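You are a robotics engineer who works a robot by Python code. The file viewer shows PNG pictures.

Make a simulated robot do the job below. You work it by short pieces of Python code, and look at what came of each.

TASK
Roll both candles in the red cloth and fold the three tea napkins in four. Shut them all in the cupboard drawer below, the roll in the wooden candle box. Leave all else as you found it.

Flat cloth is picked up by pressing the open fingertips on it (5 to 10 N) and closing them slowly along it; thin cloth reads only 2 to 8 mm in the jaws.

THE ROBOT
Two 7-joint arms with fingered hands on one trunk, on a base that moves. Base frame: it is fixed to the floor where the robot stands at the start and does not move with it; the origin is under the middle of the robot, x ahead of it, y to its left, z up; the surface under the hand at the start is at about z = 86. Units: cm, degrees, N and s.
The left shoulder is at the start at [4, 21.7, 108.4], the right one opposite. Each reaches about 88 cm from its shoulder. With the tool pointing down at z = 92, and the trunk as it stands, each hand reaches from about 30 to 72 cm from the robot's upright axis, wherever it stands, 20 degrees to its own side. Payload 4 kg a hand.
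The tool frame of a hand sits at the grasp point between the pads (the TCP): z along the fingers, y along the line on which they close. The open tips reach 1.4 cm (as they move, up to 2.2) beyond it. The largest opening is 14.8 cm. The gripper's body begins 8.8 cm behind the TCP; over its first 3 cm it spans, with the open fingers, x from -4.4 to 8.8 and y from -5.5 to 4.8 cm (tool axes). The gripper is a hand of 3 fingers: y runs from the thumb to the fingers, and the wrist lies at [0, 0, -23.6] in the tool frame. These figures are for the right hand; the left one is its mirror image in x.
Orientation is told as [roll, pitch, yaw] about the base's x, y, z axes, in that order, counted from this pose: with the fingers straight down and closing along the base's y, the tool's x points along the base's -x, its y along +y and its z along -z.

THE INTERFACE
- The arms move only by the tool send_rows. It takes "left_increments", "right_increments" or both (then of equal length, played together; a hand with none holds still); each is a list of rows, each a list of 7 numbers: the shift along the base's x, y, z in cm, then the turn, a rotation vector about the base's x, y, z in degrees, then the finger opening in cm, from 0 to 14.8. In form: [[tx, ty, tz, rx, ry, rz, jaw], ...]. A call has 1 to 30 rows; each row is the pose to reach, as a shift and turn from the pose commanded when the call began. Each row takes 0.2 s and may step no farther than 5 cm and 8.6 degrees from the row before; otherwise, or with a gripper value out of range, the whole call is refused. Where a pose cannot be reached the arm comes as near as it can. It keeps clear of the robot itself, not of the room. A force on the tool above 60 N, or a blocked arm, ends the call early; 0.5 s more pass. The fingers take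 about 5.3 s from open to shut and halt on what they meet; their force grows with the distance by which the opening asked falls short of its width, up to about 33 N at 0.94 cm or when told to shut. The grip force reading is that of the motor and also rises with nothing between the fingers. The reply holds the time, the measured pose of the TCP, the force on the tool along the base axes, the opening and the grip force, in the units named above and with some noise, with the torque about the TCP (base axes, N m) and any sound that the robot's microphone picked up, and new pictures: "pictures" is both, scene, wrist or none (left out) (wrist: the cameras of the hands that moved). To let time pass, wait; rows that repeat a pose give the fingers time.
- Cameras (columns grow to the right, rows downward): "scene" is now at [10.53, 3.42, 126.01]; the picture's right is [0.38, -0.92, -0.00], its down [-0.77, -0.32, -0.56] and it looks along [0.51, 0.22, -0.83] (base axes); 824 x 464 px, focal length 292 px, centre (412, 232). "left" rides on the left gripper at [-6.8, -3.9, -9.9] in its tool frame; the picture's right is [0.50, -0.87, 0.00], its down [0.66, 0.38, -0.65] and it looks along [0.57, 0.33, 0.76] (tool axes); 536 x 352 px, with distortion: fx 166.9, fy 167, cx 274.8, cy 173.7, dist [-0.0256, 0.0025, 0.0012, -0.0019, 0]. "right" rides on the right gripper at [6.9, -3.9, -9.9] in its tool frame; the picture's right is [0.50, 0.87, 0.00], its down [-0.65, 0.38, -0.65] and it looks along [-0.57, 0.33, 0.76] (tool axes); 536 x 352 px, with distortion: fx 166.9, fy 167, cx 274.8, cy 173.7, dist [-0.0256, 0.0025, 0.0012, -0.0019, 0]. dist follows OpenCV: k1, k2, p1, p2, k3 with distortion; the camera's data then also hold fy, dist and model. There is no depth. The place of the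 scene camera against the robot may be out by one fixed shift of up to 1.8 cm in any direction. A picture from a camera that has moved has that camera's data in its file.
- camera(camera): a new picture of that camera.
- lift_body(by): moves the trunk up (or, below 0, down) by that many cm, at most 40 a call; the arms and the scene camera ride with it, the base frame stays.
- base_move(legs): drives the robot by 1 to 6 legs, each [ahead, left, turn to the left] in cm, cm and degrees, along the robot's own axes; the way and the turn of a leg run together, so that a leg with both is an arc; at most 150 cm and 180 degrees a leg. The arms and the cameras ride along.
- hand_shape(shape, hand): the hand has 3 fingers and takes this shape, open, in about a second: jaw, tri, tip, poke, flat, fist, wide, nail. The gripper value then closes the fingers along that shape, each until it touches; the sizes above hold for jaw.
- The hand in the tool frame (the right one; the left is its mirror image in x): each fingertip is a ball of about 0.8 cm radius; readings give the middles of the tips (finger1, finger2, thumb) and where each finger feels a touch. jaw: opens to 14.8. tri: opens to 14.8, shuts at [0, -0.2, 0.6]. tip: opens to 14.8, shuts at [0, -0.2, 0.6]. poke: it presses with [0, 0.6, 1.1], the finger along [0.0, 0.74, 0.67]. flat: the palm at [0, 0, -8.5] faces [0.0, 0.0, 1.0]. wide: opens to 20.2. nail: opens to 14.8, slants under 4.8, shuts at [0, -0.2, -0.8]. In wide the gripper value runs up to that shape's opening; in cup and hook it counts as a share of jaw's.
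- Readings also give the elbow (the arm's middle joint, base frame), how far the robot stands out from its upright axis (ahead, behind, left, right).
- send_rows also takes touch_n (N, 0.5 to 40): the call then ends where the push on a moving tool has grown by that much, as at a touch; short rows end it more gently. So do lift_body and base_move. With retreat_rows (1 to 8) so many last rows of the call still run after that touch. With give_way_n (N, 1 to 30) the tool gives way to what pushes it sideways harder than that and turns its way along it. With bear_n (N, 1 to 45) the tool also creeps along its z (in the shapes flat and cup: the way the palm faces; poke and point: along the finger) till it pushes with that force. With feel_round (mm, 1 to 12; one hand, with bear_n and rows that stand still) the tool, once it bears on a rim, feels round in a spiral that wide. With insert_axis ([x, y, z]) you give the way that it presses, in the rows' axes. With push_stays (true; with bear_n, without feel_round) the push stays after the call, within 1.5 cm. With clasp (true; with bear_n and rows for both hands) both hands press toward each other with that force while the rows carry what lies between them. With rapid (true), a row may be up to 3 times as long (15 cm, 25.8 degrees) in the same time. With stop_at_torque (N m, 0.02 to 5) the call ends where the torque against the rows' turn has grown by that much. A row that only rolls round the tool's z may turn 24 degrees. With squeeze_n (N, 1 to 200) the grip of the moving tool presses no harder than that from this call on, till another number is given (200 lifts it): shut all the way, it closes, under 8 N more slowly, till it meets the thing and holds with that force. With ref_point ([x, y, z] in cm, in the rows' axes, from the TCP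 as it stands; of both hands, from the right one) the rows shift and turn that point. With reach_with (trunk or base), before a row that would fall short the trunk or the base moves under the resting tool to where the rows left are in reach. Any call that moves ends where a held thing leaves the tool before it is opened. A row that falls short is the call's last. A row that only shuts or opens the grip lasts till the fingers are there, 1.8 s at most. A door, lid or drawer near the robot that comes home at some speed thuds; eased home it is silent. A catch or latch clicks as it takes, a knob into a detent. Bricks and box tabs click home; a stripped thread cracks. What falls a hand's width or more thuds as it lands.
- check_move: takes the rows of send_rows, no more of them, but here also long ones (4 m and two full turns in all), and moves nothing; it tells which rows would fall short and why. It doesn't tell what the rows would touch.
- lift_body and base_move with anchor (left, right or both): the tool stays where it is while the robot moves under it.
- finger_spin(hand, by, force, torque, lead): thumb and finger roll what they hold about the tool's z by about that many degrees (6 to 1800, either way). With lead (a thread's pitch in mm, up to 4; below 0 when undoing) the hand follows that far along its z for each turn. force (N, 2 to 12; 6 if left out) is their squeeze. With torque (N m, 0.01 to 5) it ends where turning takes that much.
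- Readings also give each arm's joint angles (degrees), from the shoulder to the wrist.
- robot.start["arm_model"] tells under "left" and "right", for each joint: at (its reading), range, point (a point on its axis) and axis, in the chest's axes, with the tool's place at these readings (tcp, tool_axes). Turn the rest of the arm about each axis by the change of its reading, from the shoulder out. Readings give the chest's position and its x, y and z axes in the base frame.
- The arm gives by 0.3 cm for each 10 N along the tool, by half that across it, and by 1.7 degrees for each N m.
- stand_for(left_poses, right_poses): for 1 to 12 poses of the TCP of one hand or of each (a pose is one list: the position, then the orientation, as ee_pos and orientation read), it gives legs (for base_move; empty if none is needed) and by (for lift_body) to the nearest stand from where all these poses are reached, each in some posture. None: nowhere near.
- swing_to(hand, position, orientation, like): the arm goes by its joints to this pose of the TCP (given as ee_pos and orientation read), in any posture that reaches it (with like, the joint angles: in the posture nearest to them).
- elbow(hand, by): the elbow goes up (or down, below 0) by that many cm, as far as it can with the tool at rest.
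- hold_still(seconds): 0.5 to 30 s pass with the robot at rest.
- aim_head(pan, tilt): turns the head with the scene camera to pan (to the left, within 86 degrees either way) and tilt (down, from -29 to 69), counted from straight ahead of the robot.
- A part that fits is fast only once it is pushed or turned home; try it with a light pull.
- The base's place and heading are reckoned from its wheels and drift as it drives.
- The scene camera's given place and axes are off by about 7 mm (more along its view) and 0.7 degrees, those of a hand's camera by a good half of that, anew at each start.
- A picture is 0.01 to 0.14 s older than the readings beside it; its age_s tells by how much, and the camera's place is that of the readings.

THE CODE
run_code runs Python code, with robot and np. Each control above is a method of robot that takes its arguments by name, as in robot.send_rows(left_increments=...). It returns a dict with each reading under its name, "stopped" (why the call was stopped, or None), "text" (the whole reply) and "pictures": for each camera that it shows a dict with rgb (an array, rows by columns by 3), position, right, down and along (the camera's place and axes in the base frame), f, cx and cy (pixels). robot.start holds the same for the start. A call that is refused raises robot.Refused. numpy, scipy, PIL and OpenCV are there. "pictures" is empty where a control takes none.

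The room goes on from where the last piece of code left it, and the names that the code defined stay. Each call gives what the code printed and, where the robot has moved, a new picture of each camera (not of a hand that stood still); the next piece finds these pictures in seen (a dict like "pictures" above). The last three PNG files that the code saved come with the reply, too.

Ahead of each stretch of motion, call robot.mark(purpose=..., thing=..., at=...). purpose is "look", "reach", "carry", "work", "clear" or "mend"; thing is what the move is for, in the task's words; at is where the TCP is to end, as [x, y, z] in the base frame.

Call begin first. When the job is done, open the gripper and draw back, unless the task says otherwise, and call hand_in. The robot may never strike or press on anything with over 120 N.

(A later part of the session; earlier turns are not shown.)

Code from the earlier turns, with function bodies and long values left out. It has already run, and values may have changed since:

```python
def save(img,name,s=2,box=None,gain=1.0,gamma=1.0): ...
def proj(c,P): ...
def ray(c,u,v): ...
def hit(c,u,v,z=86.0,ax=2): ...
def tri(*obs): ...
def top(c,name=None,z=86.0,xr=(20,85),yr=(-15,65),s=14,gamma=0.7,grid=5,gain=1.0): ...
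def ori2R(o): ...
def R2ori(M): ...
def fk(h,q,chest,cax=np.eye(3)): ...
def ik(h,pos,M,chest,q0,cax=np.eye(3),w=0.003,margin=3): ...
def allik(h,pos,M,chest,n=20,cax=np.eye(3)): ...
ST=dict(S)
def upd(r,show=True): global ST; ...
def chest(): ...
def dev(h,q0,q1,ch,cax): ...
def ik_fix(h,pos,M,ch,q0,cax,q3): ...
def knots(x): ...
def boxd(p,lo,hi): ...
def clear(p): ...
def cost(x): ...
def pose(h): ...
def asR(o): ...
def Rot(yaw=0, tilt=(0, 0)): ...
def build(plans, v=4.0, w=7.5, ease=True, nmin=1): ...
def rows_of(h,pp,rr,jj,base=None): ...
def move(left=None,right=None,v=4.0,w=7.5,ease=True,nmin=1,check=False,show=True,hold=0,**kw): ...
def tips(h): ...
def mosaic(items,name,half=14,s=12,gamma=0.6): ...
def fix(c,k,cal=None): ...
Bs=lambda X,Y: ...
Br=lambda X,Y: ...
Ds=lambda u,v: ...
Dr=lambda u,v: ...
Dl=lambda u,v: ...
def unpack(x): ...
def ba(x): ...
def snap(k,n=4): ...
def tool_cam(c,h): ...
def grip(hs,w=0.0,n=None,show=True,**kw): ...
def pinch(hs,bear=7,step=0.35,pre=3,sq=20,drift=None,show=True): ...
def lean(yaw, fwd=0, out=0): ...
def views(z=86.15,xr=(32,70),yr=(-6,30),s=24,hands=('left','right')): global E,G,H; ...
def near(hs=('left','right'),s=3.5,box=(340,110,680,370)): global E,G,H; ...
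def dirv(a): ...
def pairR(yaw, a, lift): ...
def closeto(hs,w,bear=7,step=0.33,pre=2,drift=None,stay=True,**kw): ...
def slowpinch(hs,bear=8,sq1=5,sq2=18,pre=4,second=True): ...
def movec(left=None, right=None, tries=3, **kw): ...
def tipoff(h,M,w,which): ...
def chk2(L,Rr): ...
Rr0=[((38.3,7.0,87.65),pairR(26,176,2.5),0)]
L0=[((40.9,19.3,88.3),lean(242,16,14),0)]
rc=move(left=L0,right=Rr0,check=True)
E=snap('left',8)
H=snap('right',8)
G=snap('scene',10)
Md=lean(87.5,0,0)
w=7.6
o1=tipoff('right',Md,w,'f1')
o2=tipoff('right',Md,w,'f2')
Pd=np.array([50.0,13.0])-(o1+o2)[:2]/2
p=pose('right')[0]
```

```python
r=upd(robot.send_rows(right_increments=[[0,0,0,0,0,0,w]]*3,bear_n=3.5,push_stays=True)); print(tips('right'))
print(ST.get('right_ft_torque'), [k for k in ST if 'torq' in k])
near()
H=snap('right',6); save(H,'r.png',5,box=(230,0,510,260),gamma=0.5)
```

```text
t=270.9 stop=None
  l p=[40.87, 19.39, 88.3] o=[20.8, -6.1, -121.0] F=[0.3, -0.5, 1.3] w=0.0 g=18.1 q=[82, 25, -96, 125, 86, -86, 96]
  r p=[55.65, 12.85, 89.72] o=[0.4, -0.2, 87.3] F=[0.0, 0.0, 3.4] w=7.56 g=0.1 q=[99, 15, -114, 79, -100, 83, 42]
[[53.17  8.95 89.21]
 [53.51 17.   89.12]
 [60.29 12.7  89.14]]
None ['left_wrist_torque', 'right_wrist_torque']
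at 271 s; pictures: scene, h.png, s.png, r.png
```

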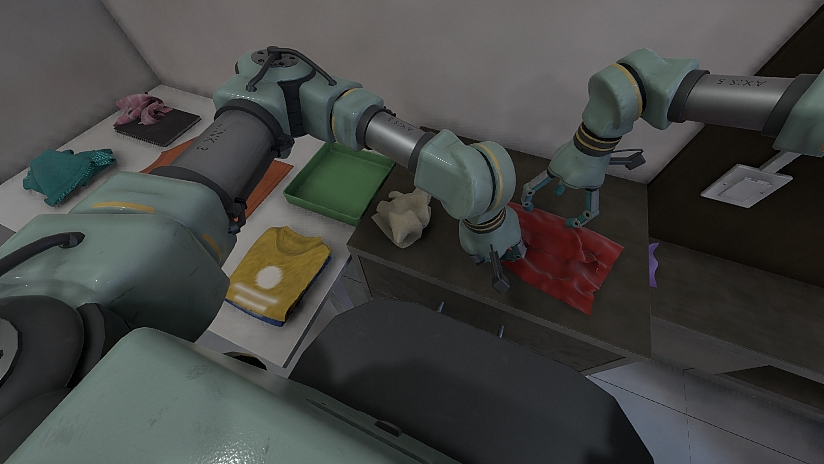

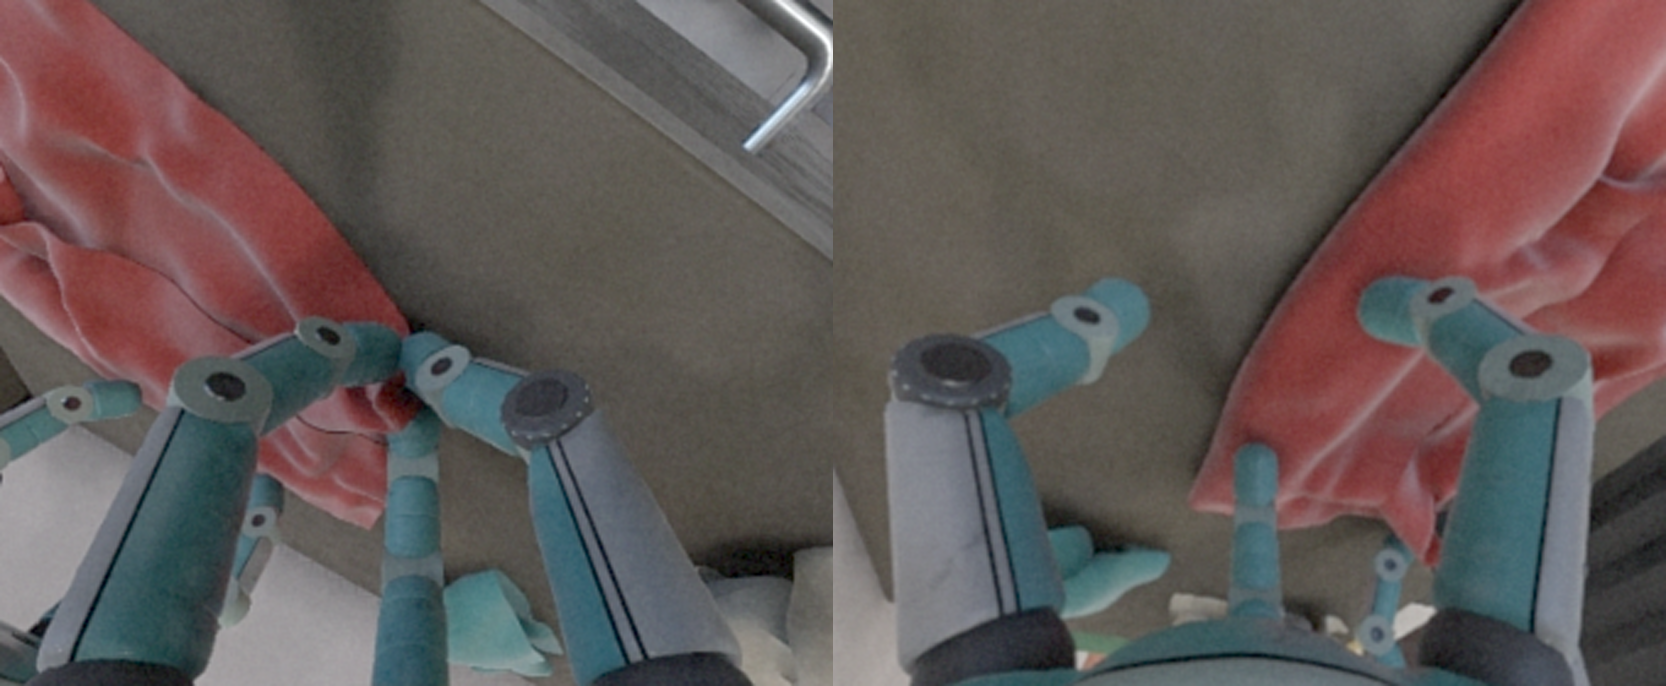

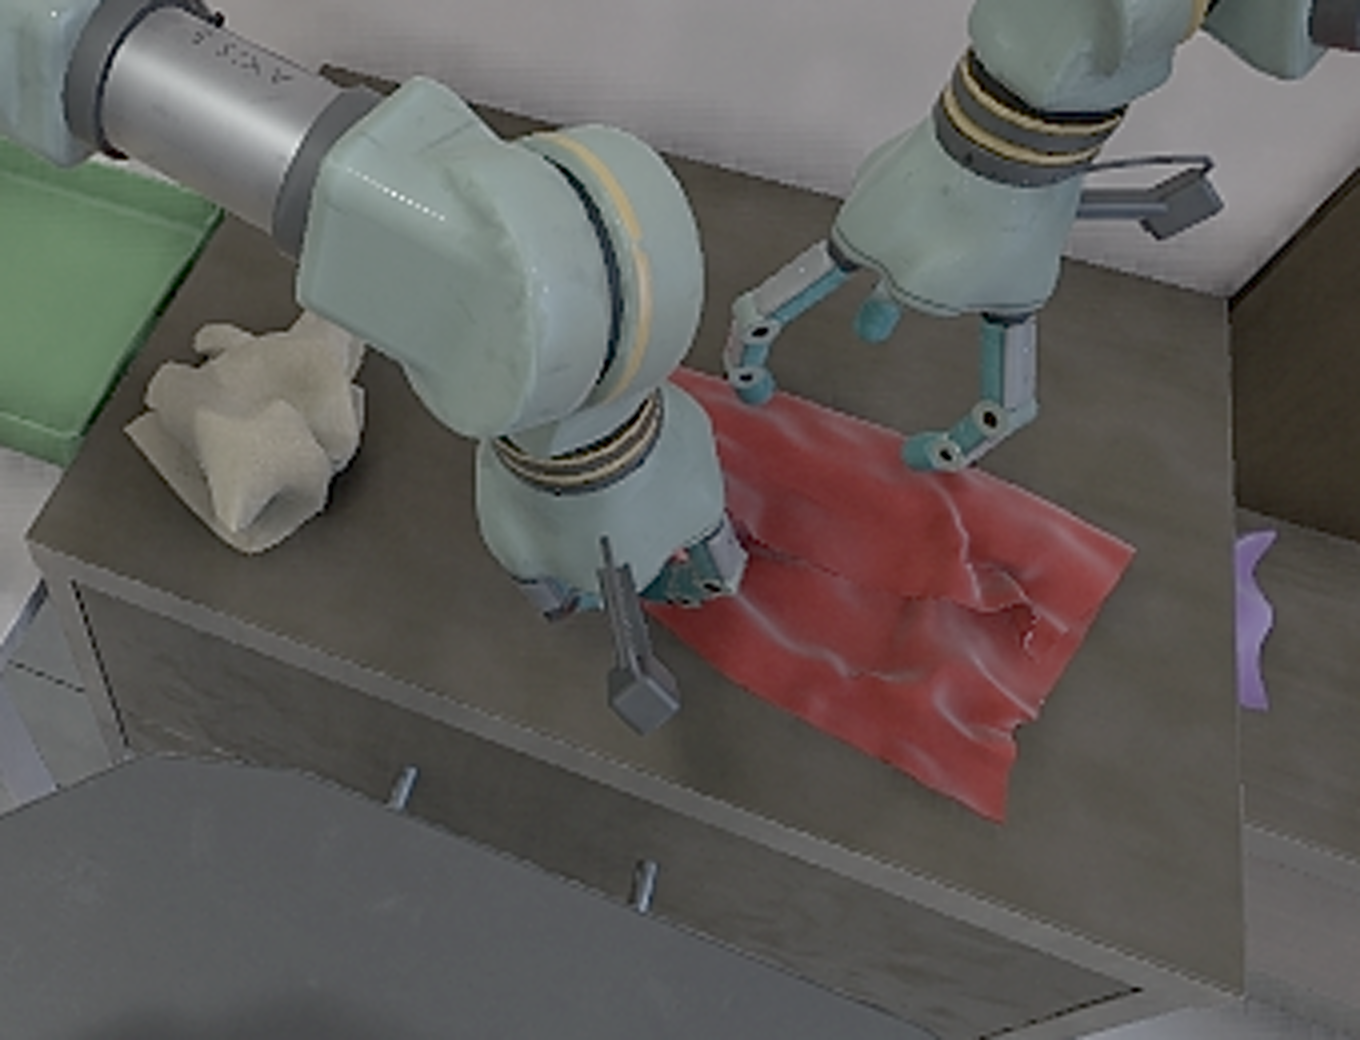

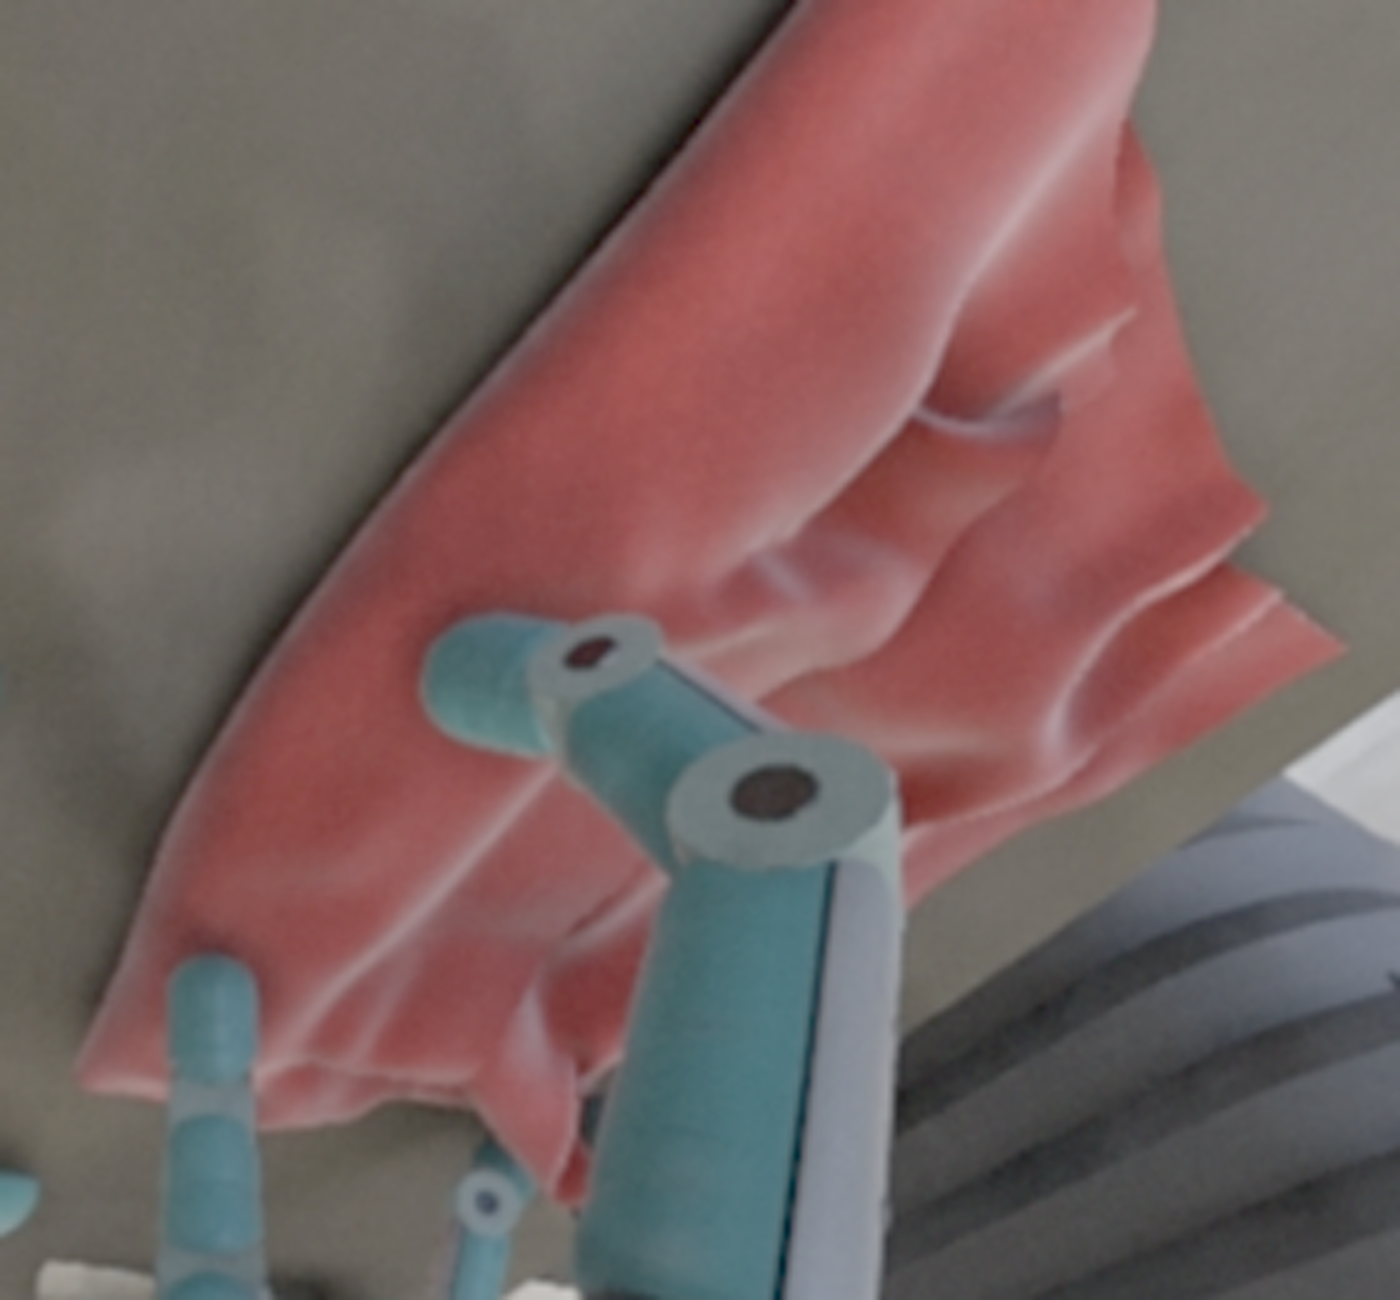

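```python
p=pose('right')[0]
r=move(right=[(p+np.array([-0.2,0,1.0]),None,None),(p+np.array([-2.0,0,1.0]),None,None),(p+np.array([-2.3,0,0.3]),None,None)],v=1.2,show=False)
r=upd(robot.send_rows(right_increments=[[0,0,0,0,0,0,w]]*4,bear_n=3.5,push_stays=True)); print(tips('right'))
p=pose('right')[0]
if 89.3<p[2]<90.3:
    r=move(right=[(p+np.array([4.9,-0.2,-0.05]),None,None)],v=0.6)
near()
top(G,'t.png',z=88,xr=(34,62),yr=(-6,30),s=32)
```

```text
t=273.6 stop=None
  l p=[40.86, 19.38, 88.3] o=[20.8, -6.1, -121.0] F=[0.4, -0.4, 1.2] w=0.0 g=18.2 q=[82, 25, -96, 125, 86, -86, 96]
  r p=[53.31, 12.83, 89.77] o=[0.5, -0.2, 87.3] F=[0.2, -0.3, 4.7] w=7.61 g=0.0 q=[100, 17, -114, 86, -101, 82, 47]
[[50.77  8.98 89.16]
 [51.17 16.98 89.17]
 [57.95 12.68 89.18]]
t=276.2 stop=None
  l p=[40.85, 19.41, 88.31] o=[20.8, -6.1, -121.0] F=[0.3, -0.7, 1.5] w=0.0 g=17.4 q=[82, 25, -96, 125, 86, -86, 96]
  r p=[58.23, 12.68, 89.76] o=[0.3, -0.3, 87.4] F=[0.1, 1.3, 5.6] w=7.56 g=0.1 q=[98, 13, -114, 71, -98, 84, 35]
   ["right joints allow a turn about the tool's z of: [140.0, -200.0]"]
at 276 s; pictures: scene, right, h.png, s.png, t.png
```

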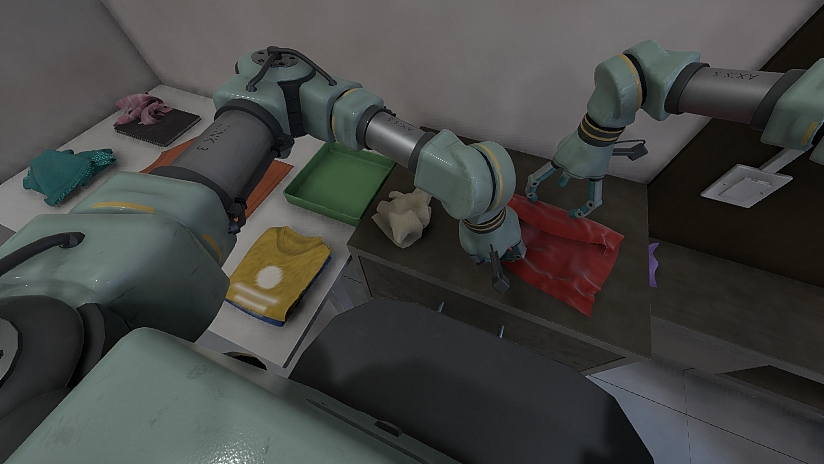

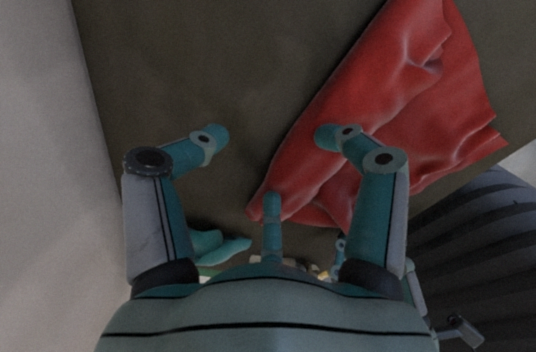

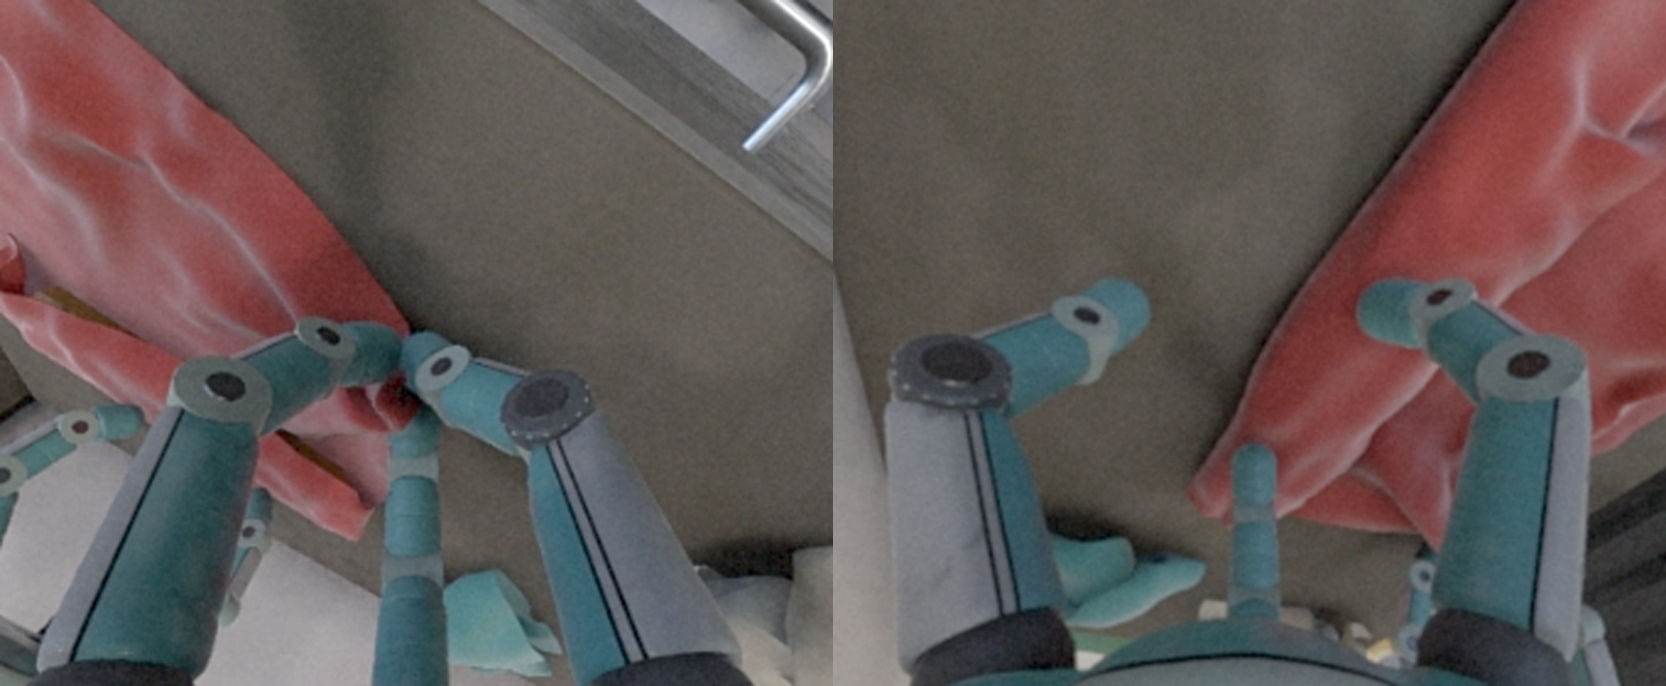

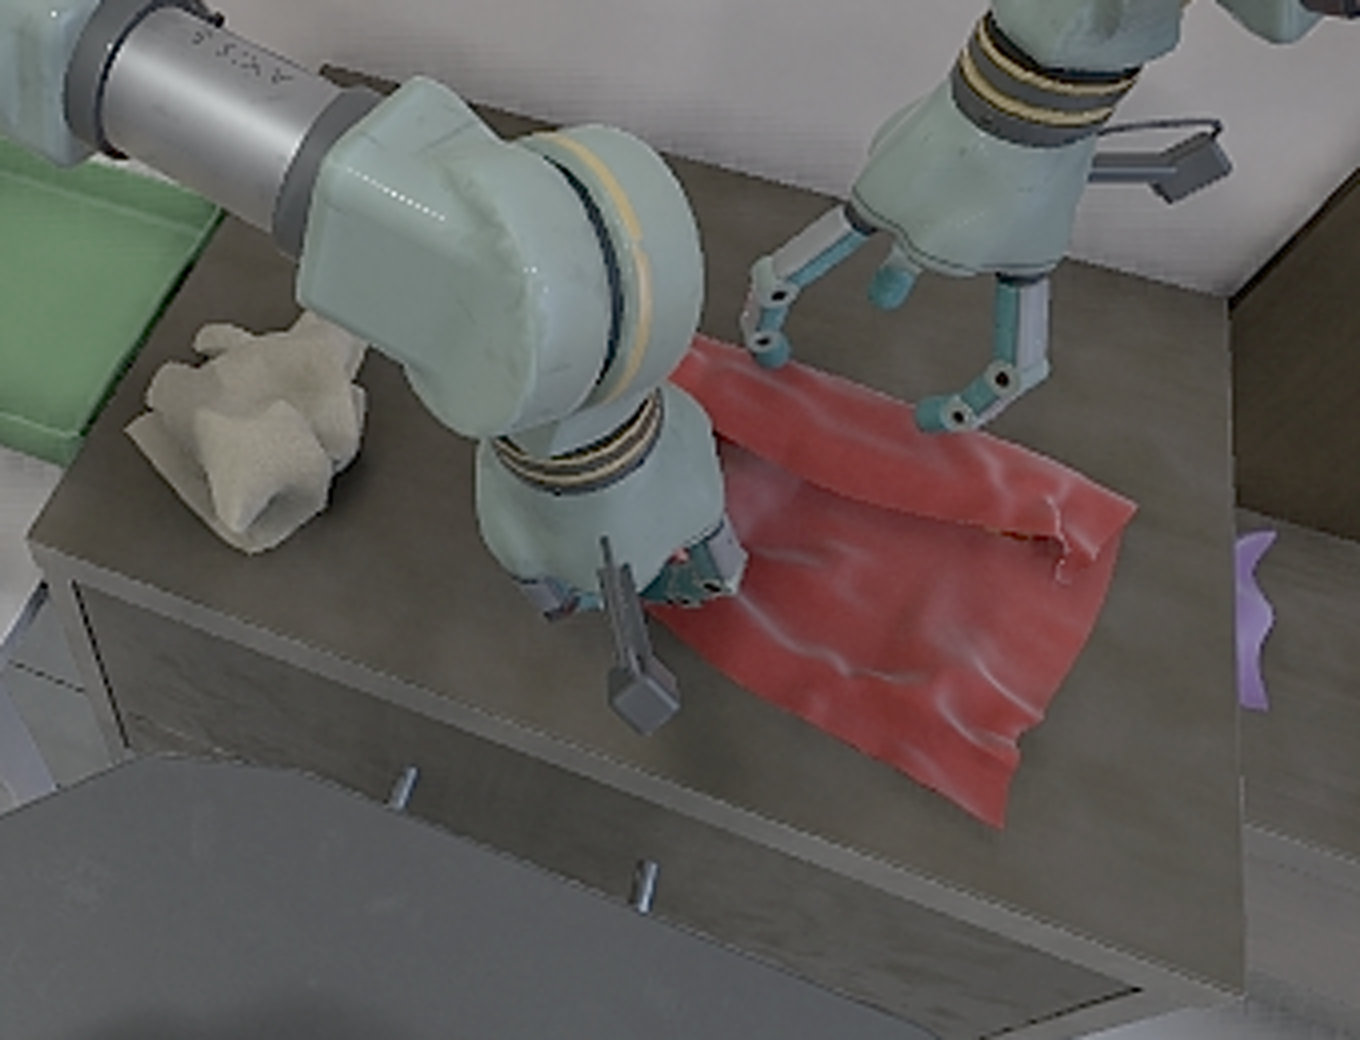

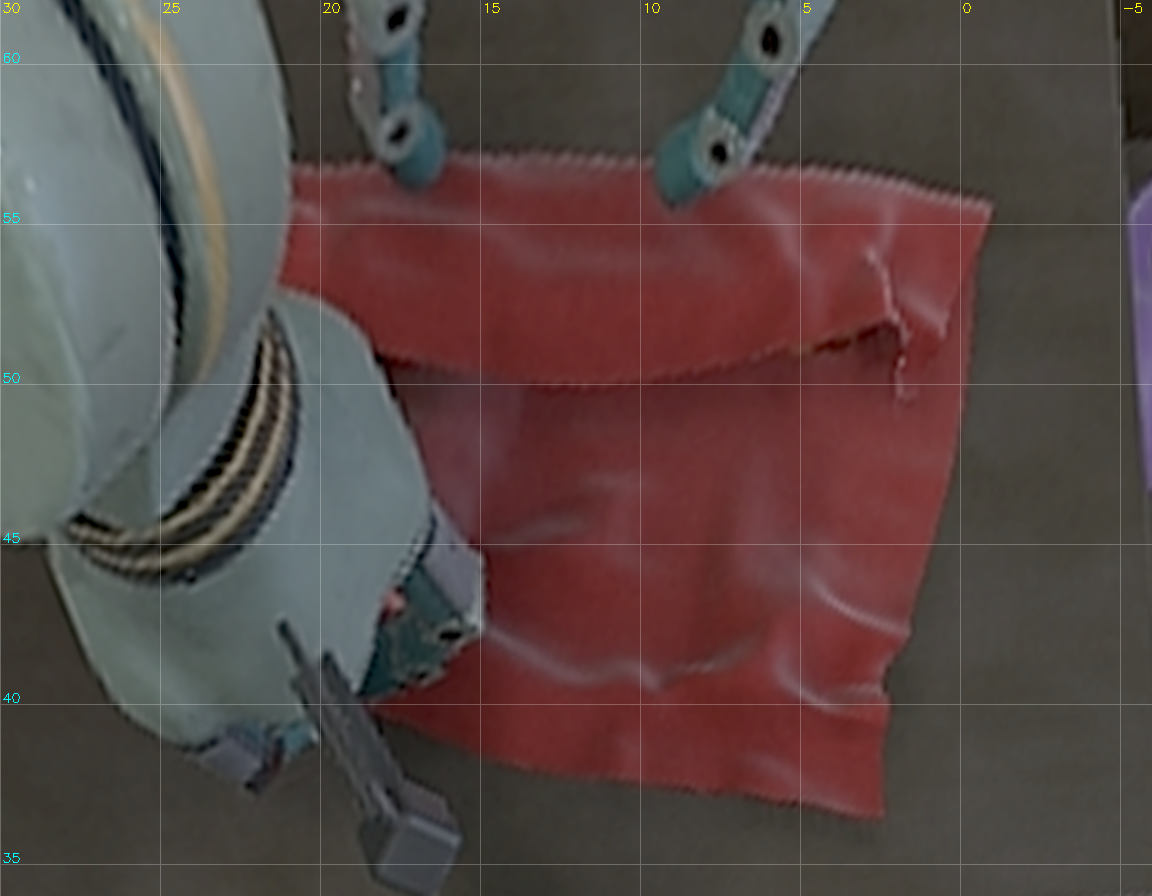

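```python
for u,v in ((1002,826),(950,793),(900,763),(850,737),(1017,745)): print(hit(G,u/4+340,v/4+110,86.25).round(2))
print(hit(H,508,145,86.25).round(2))
M=pairR(36,186,2.5); w=6.3
A_=np.array([40.1,2.6]); B_=np.array([39.4,9.4])
o1=tipoff('right',M,w,'th'); o2=tipoff('right',M,w,'f2')
P=(A_+B_)/2-(o1+o2)[:2]/2; print(P,P+o1[:2],P+o2[:2])
Rr=[((58.0,12.3,92.3),Md,7.6),((48,7,93.5),lean(60,0,0),7.0),((P[0]+0.3,P[1],90.5),M,w),((P[0],P[1],87.85),M,w)]
L=[((40.9,19.4,88.3),lean(242,16,14),0),((40.9,19.4,88.3),lean(242,10,18),0),((40.9,19.2,88.4),lean(242,3,24),0),((40.9,19.0,88.4),lean(242,0,26),0)]
rc=move(left=L,right=Rr,check=True)
rc=move(left=L[:3]+[((40.9,16.6,88.4),lean(242,0,28),0)],right=Rr,check=True)
```

```text
[37.52  1.66 86.25]
[38.01  3.86 86.25]
[38.42  6.02 86.25]
[38.65  8.2  86.25]
[41.53  1.62 86.25]
[37.    1.65 86.25]
[37.81375753  5.79651794] [40.10761155  2.59796864] [39.39238845  9.40203136]
10 rows: every row is in reach
left fingertips at the last pose, as now bent (base frame): [[41.1, 17.6, 88.3], [42.2, 19.3, 87.6], [40.7, 18.7, 87.8]]
right fingertips at the last pose, as now bent (base frame): [[33.3, 5.2, 87.2], [39.7, 9.9, 86.9], [40.5, 1.9, 86.9]]
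10 rows: every row is in reach
left fingertips at the last pose, as now bent (base frame): [[41.1, 15.2, 88.4], [42.2, 16.8, 87.6], [40.7, 16.3, 87.8]]
right fingertips at the last pose, as now bent (base frame): [[33.3, 5.2, 87.2], [39.7, 9.9, 86.9], [40.5, 1.9, 86.9]]
at 276 s; pictures: scene
```

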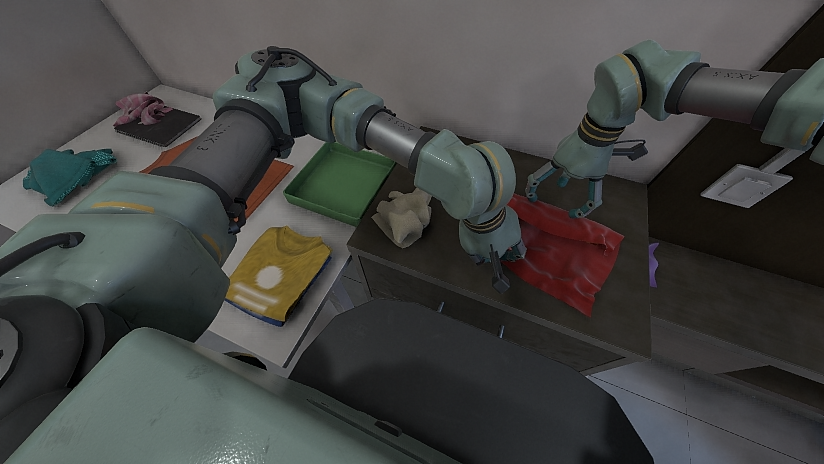

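```python
M=pairR(32,182,2.5); w=6.3
A_=np.array([39.8,2.45]); B_=np.array([39.6,9.25])
o1=tipoff('right',M,w,'th'); o2=tipoff('right',M,w,'f2')
P=(A_+B_)/2-(o1+o2)[:2]/2
robot.mark(purpose="reach",thing="near right corner of the red cloth",at=[P[0],P[1],87.6])
Rr=[((58.0,12.3,92.3),Md,7.6),((48,7,93.5),lean(60,0,0),7.0),((P[0]+0.3,P[1],90.5),M,w),((P[0],P[1],87.85),M,w)]
r=movec(left=L,right=Rr,w=8.3)
robot.mark(purpose="work",thing="red cloth: pinch the near right corner",at=[P[0],P[1],87.6])
r=upd(robot.send_rows(right_increments=[[0,0,0,0,0,0,w]]*3,bear_n=7,push_stays=True)); print(tips('right'))
r=movec(left=[((41.0,16.9,88.4),lean(242,0,28),0)],v=2)
r=slowpinch('right',pre=0)
near()
```

```text
t=279.0 stop=None
  l p=[40.92, 18.93, 88.44] o=[10.7, -23.8, -120.1] F=[0.7, -0.5, 1.0] w=0.0 g=18.8 q=[78, 29, -90, 113, 106, -75, 71]
  r p=[37.72, 5.73, 87.67] o=[1.2, 2.0, 32.1] F=[0.3, -0.1, 2.4] w=6.19 g=0.0 q=[97, 33, -113, 125, -117, 83, 128]
   ["left joints allow a turn about the tool's z of: [250.0, -150.0]", "right joints allow a turn about the tool's z of: [80.0, -310.0]"]
t=279.9 stop=None
  l p=[40.92, 18.98, 88.42] o=[10.7, -23.7, -120.1] F=[0.2, -0.5, 0.9] w=0.0 g=17.9 q=[78, 29, -90, 113, 106, -75, 71]
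  r p=[37.76, 5.75, 87.59] o=[1.2, 1.9, 32.2] F=[-0.4, 0.3, 6.1] w=6.41 g=0.2 q=[97, 33, -113, 125, -118, 83, 128]
[[33.64  5.58 87.1 ]
 [39.57  9.26 87.1 ]
 [39.86  2.38 86.99]]
t=281.0 stop=None
  l p=[40.99, 16.88, 88.41] o=[11.8, -25.5, -120.6] F=[0.7, -0.8, 1.1] w=0.0 g=18.1 q=[77, 27, -89, 111, 105, -73, 71]
  r p=[37.77, 5.73, 87.62] o=[1.1, 1.8, 32.2] F=[-0.6, -0.7, 8.6] w=6.24 g=0.1 q=[97, 33, -113, 125, -118, 83, 128]
   ["left joints allow a turn about the tool's z of: [250.0, -170.0]"]
t=284.2 stop=None
  l p=[40.99, 16.87, 88.4] o=[11.8, -25.5, -120.6] F=[0.3, -0.9, 1.1] w=0.0 g=18.2 q=[77, 27, -89, 111, 105, -73, 71]
  r p=[37.7, 5.73, 87.58] o=[1.1, 2.2, 32.1] F=[0.8, -0.1, 6.1] w=0.19 g=4.8 q=[97, 33, -113, 125, -117, 84, 128]
   right [[0.62, 0.37, 0.7], [-0.92, 0.49, 0.51], [-0.03, -0.93, 0.63]] [[0.47, 0.34, 1.65], None, None]
t=285.2 stop=None
  l p=[40.99, 16.88, 88.4] o=[11.8, -25.5, -120.6] F=[0.2, -0.6, 1.4] w=0.0 g=18.2 q=[77, 27, -89, 111, 105, -73, 71]
  r p=[37.72, 5.71, 87.56] o=[1.1, 2.4, 32.1] F=[-0.3, -0.8, 5.2] w=0.1 g=17.9 q=[97, 33, -113, 125, -117, 84, 128]
   right [[0.5, 0.4, 0.67], [-0.78, 0.43, 0.48], [-0.03, -0.93, 0.63]] [[0.46, 0.2, 1.59], None, None]
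at 285 s; pictures: scene, right, left, h.png, s.png
```

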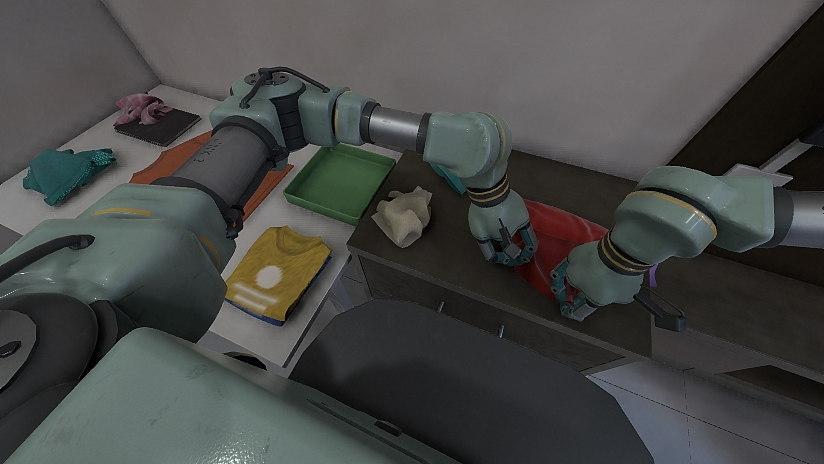

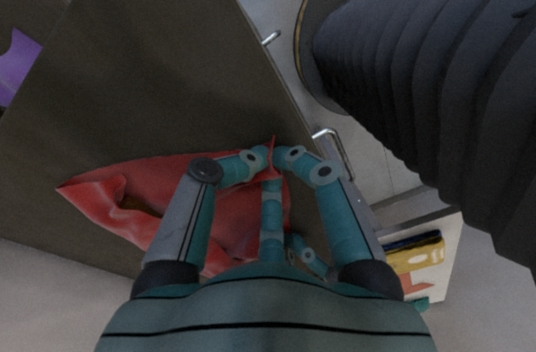

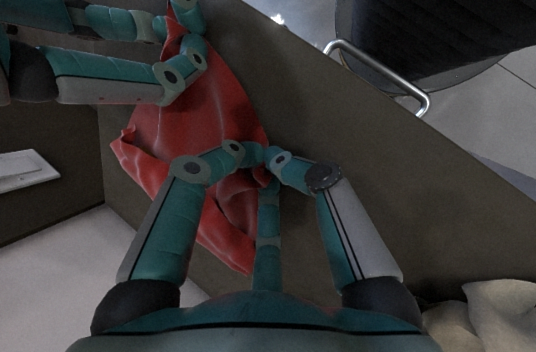

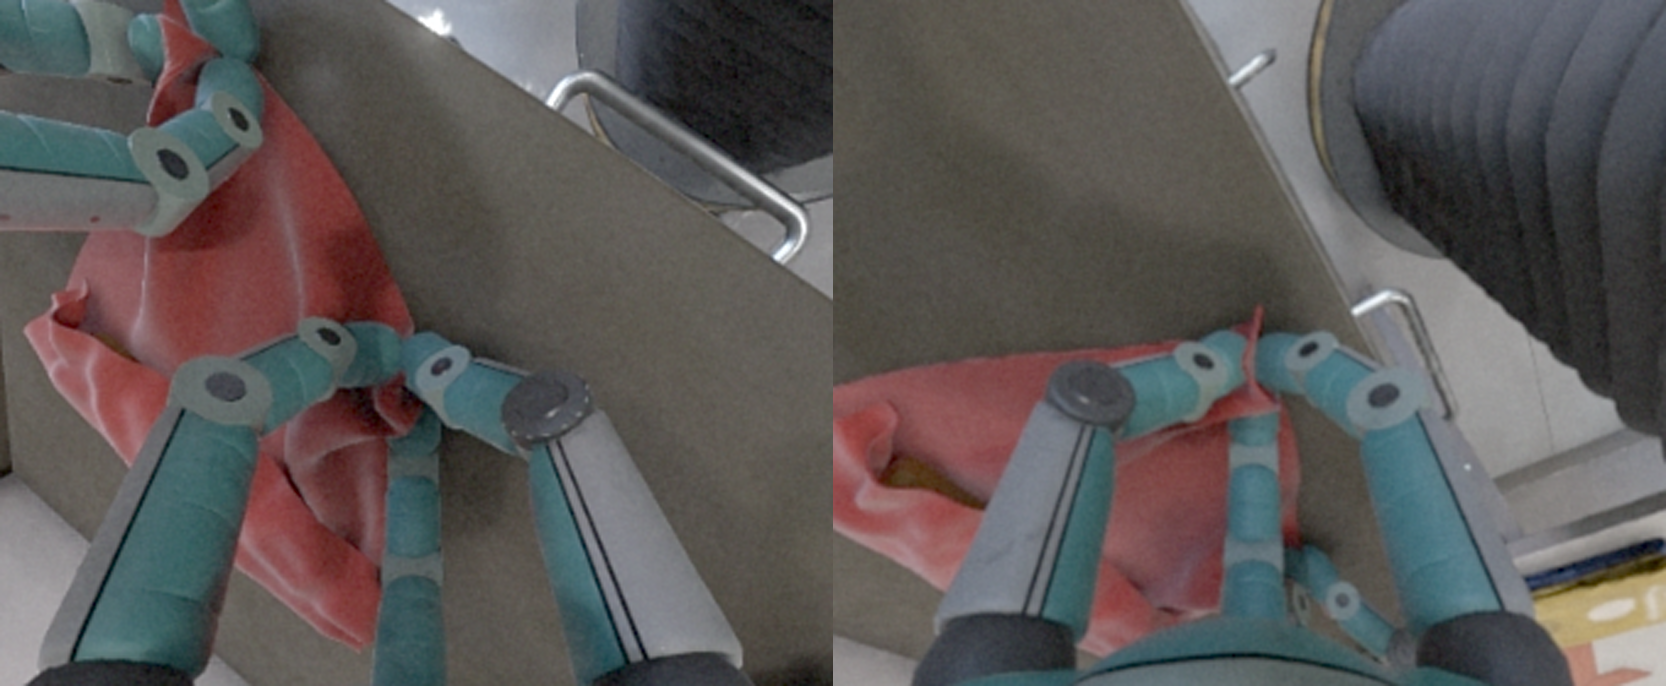

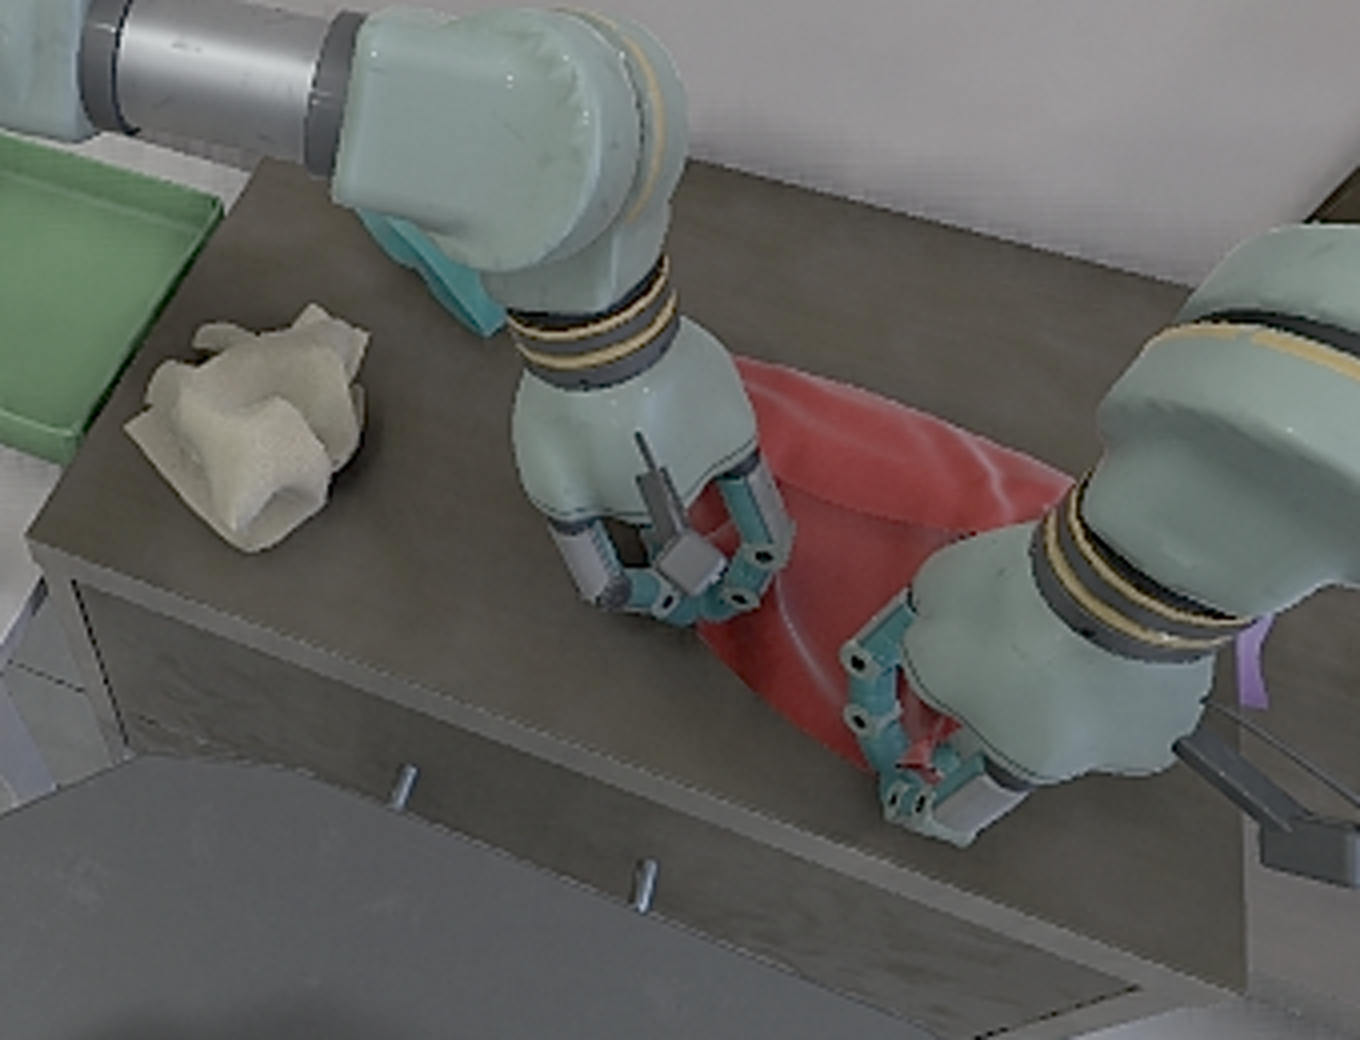

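```python
robot.mark(purpose="work",thing="red cloth: wind the near flap over the candles",at=[63.5,5.2,88.3])
L=[((41.6,17.2,91.0),lean(242,2,22),0),((44.8,17.4,95.0),lean(242,0,16),0),((52.0,17.3,97.9),lean(242,0,15),0),((57.5,17.2,96.6),lean(242,0,15),0)]
Rr=[((38.6,5.8,91.6),lean(32,0,-6),0),((42.7,5.9,96.8),lean(32,0,-13),0),((51.8,5.8,100.6),lean(32,0,-14),0),((58.9,5.6,99.0),lean(32,0,-14),0)]
rc=move(left=L,right=Rr,check=True)
if 'every row' in rc['text']:
    r=movec(left=L,right=Rr,v=2.6)
near()
```

```text
9 rows: every row is in reach
left fingertips at the last pose, as now bent (base frame): [[57.7, 15.9, 96.3], [58.7, 17.6, 95.9], [57.3, 17.1, 96.0]]
right fingertips at the last pose, as now bent (base frame): [[58.3, 5.8, 98.1], [59.4, 6.4, 98.5], [59.4, 4.9, 98.1]]
t=288.7 stop=None
  l p=[57.53, 17.13, 96.6] o=[6.0, -13.8, -119.0] F=[0.4, -1.1, 1.0] w=0.0 g=18.1 q=[91, 9, -88, 65, 130, -96, 53]
  r p=[58.88, 5.5, 98.88] o=[11.1, -8.3, 31.3] F=[-0.6, 0.1, -0.7] w=0.1 g=17.6 q=[102, 32, -104, 80, -95, 86, 81]
   ["left joints allow a turn about the tool's z of: [250.0, -140.0]", "right joints allow a turn about the tool's z of: [90.0, -250.0]"]
at 290 s; pictures: scene, right, left, h.png, s.png
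```

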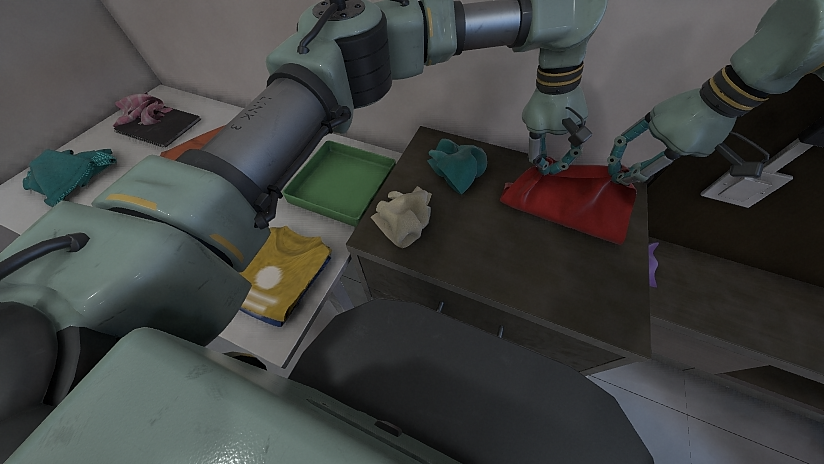

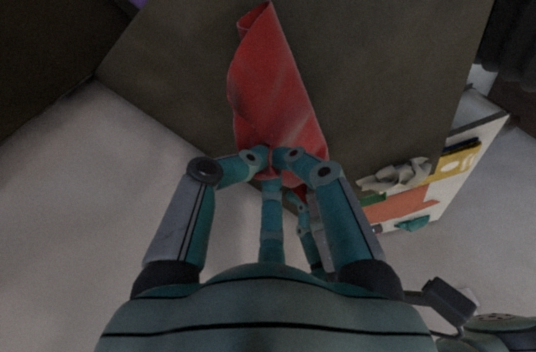

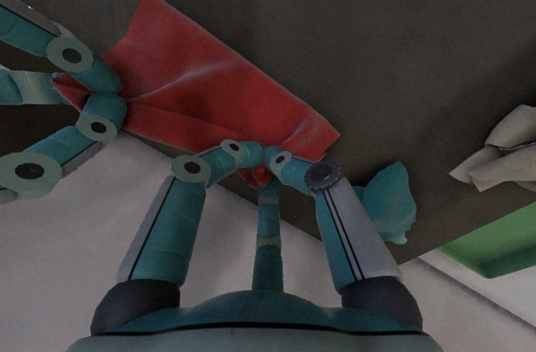

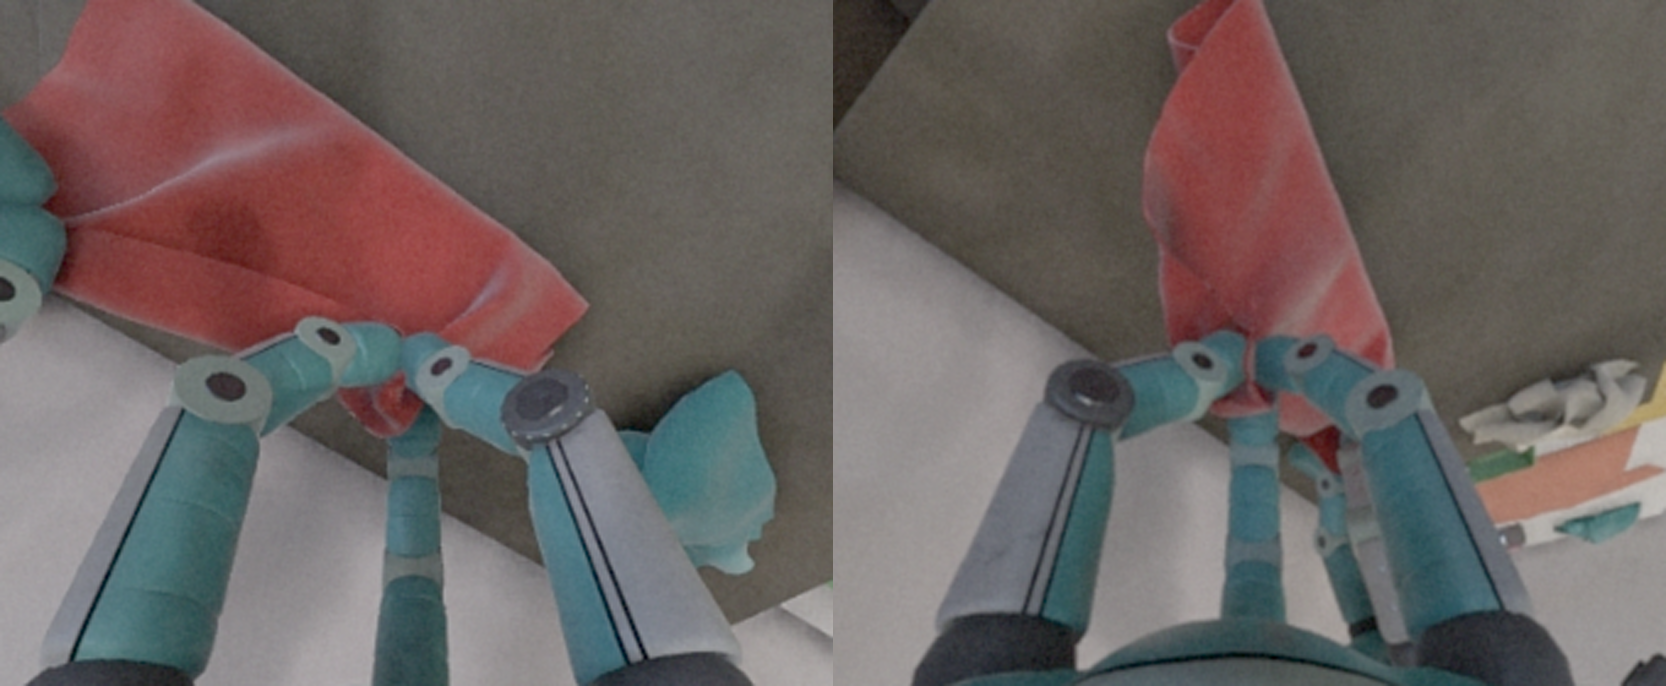

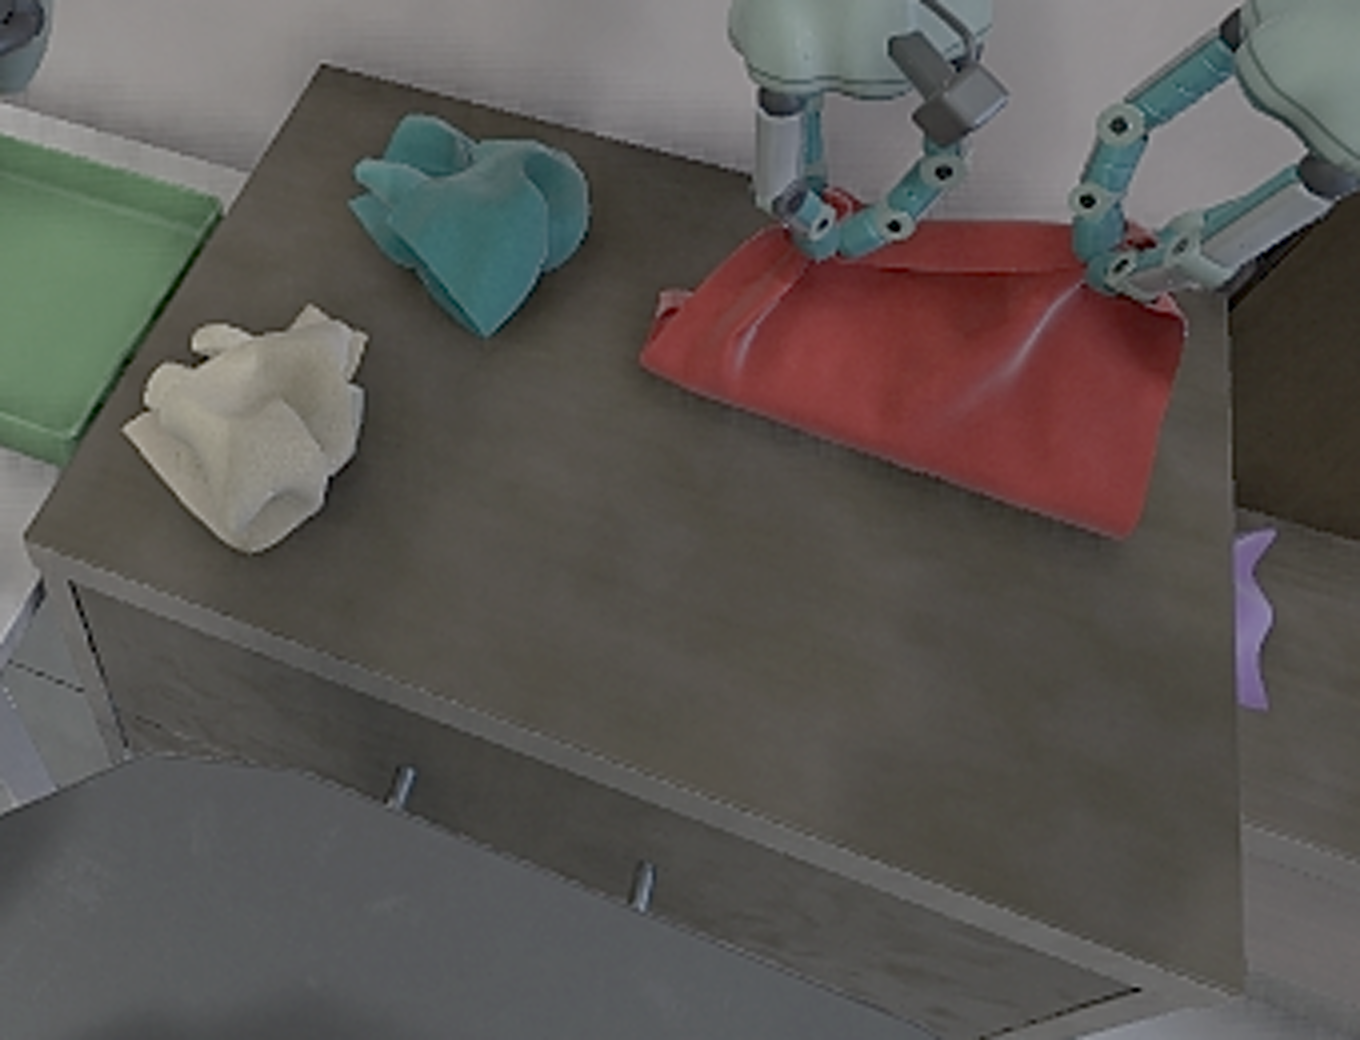

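```python
print(hit(G,642/4+340,357/4+110,86.8).round(1),hit(G,880/4+340,458/4+110,86.8).round(1),hit(G,1128/4+340,538/4+110,86.8).round(1))
L=[((60.6,17.1,93.0),lean(242,0,15),0),((61.7,17.0,88.8),lean(242,0,15),0)]
Rr=[((62.9,5.5,94.0),lean(32,0,-14),0),((64.0,5.4,88.7),lean(32,0,-14),0)]
rc=move(left=L,right=Rr,check=True)
if 'every row' in rc['text']:
    r=movec(left=L,right=Rr,v=2.0)
near()
top(G,'t.png',z=88,xr=(44,72),yr=(-6,30),s=32)
```

```text
[55.  22.8 86.8] [54.  10.1 86.8] [54.5 -1.5 86.8]
5 rows: every row is in reach
left fingertips at the last pose, as now bent (base frame): [[61.9, 15.8, 88.5], [63.0, 17.5, 88.1], [61.5, 16.9, 88.2]]
right fingertips at the last pose, as now bent (base frame): [[63.4, 5.7, 88.0], [64.5, 6.3, 88.4], [64.5, 4.8, 87.9]]
t=293.0 stop=None
  l p=[61.79, 16.99, 88.75] o=[6.1, -13.4, -118.6] F=[0.6, -0.4, 1.2] w=0.0 g=18.1 q=[83, 1, -87, 45, 123, -93, 39]
  r p=[63.99, 5.46, 88.63] o=[11.4, -8.3, 30.9] F=[-0.4, 0.4, 0.0] w=0.1 g=17.8 q=[90, 25, -104, 61, -94, 80, 71]
   ["left joints allow a turn about the tool's z of: [210.0, -150.0]", "right joints allow a turn about the tool's z of: [100.0, -240.0]"]
at 293 s; pictures: scene, right, left, h.png, s.png, t.png
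```

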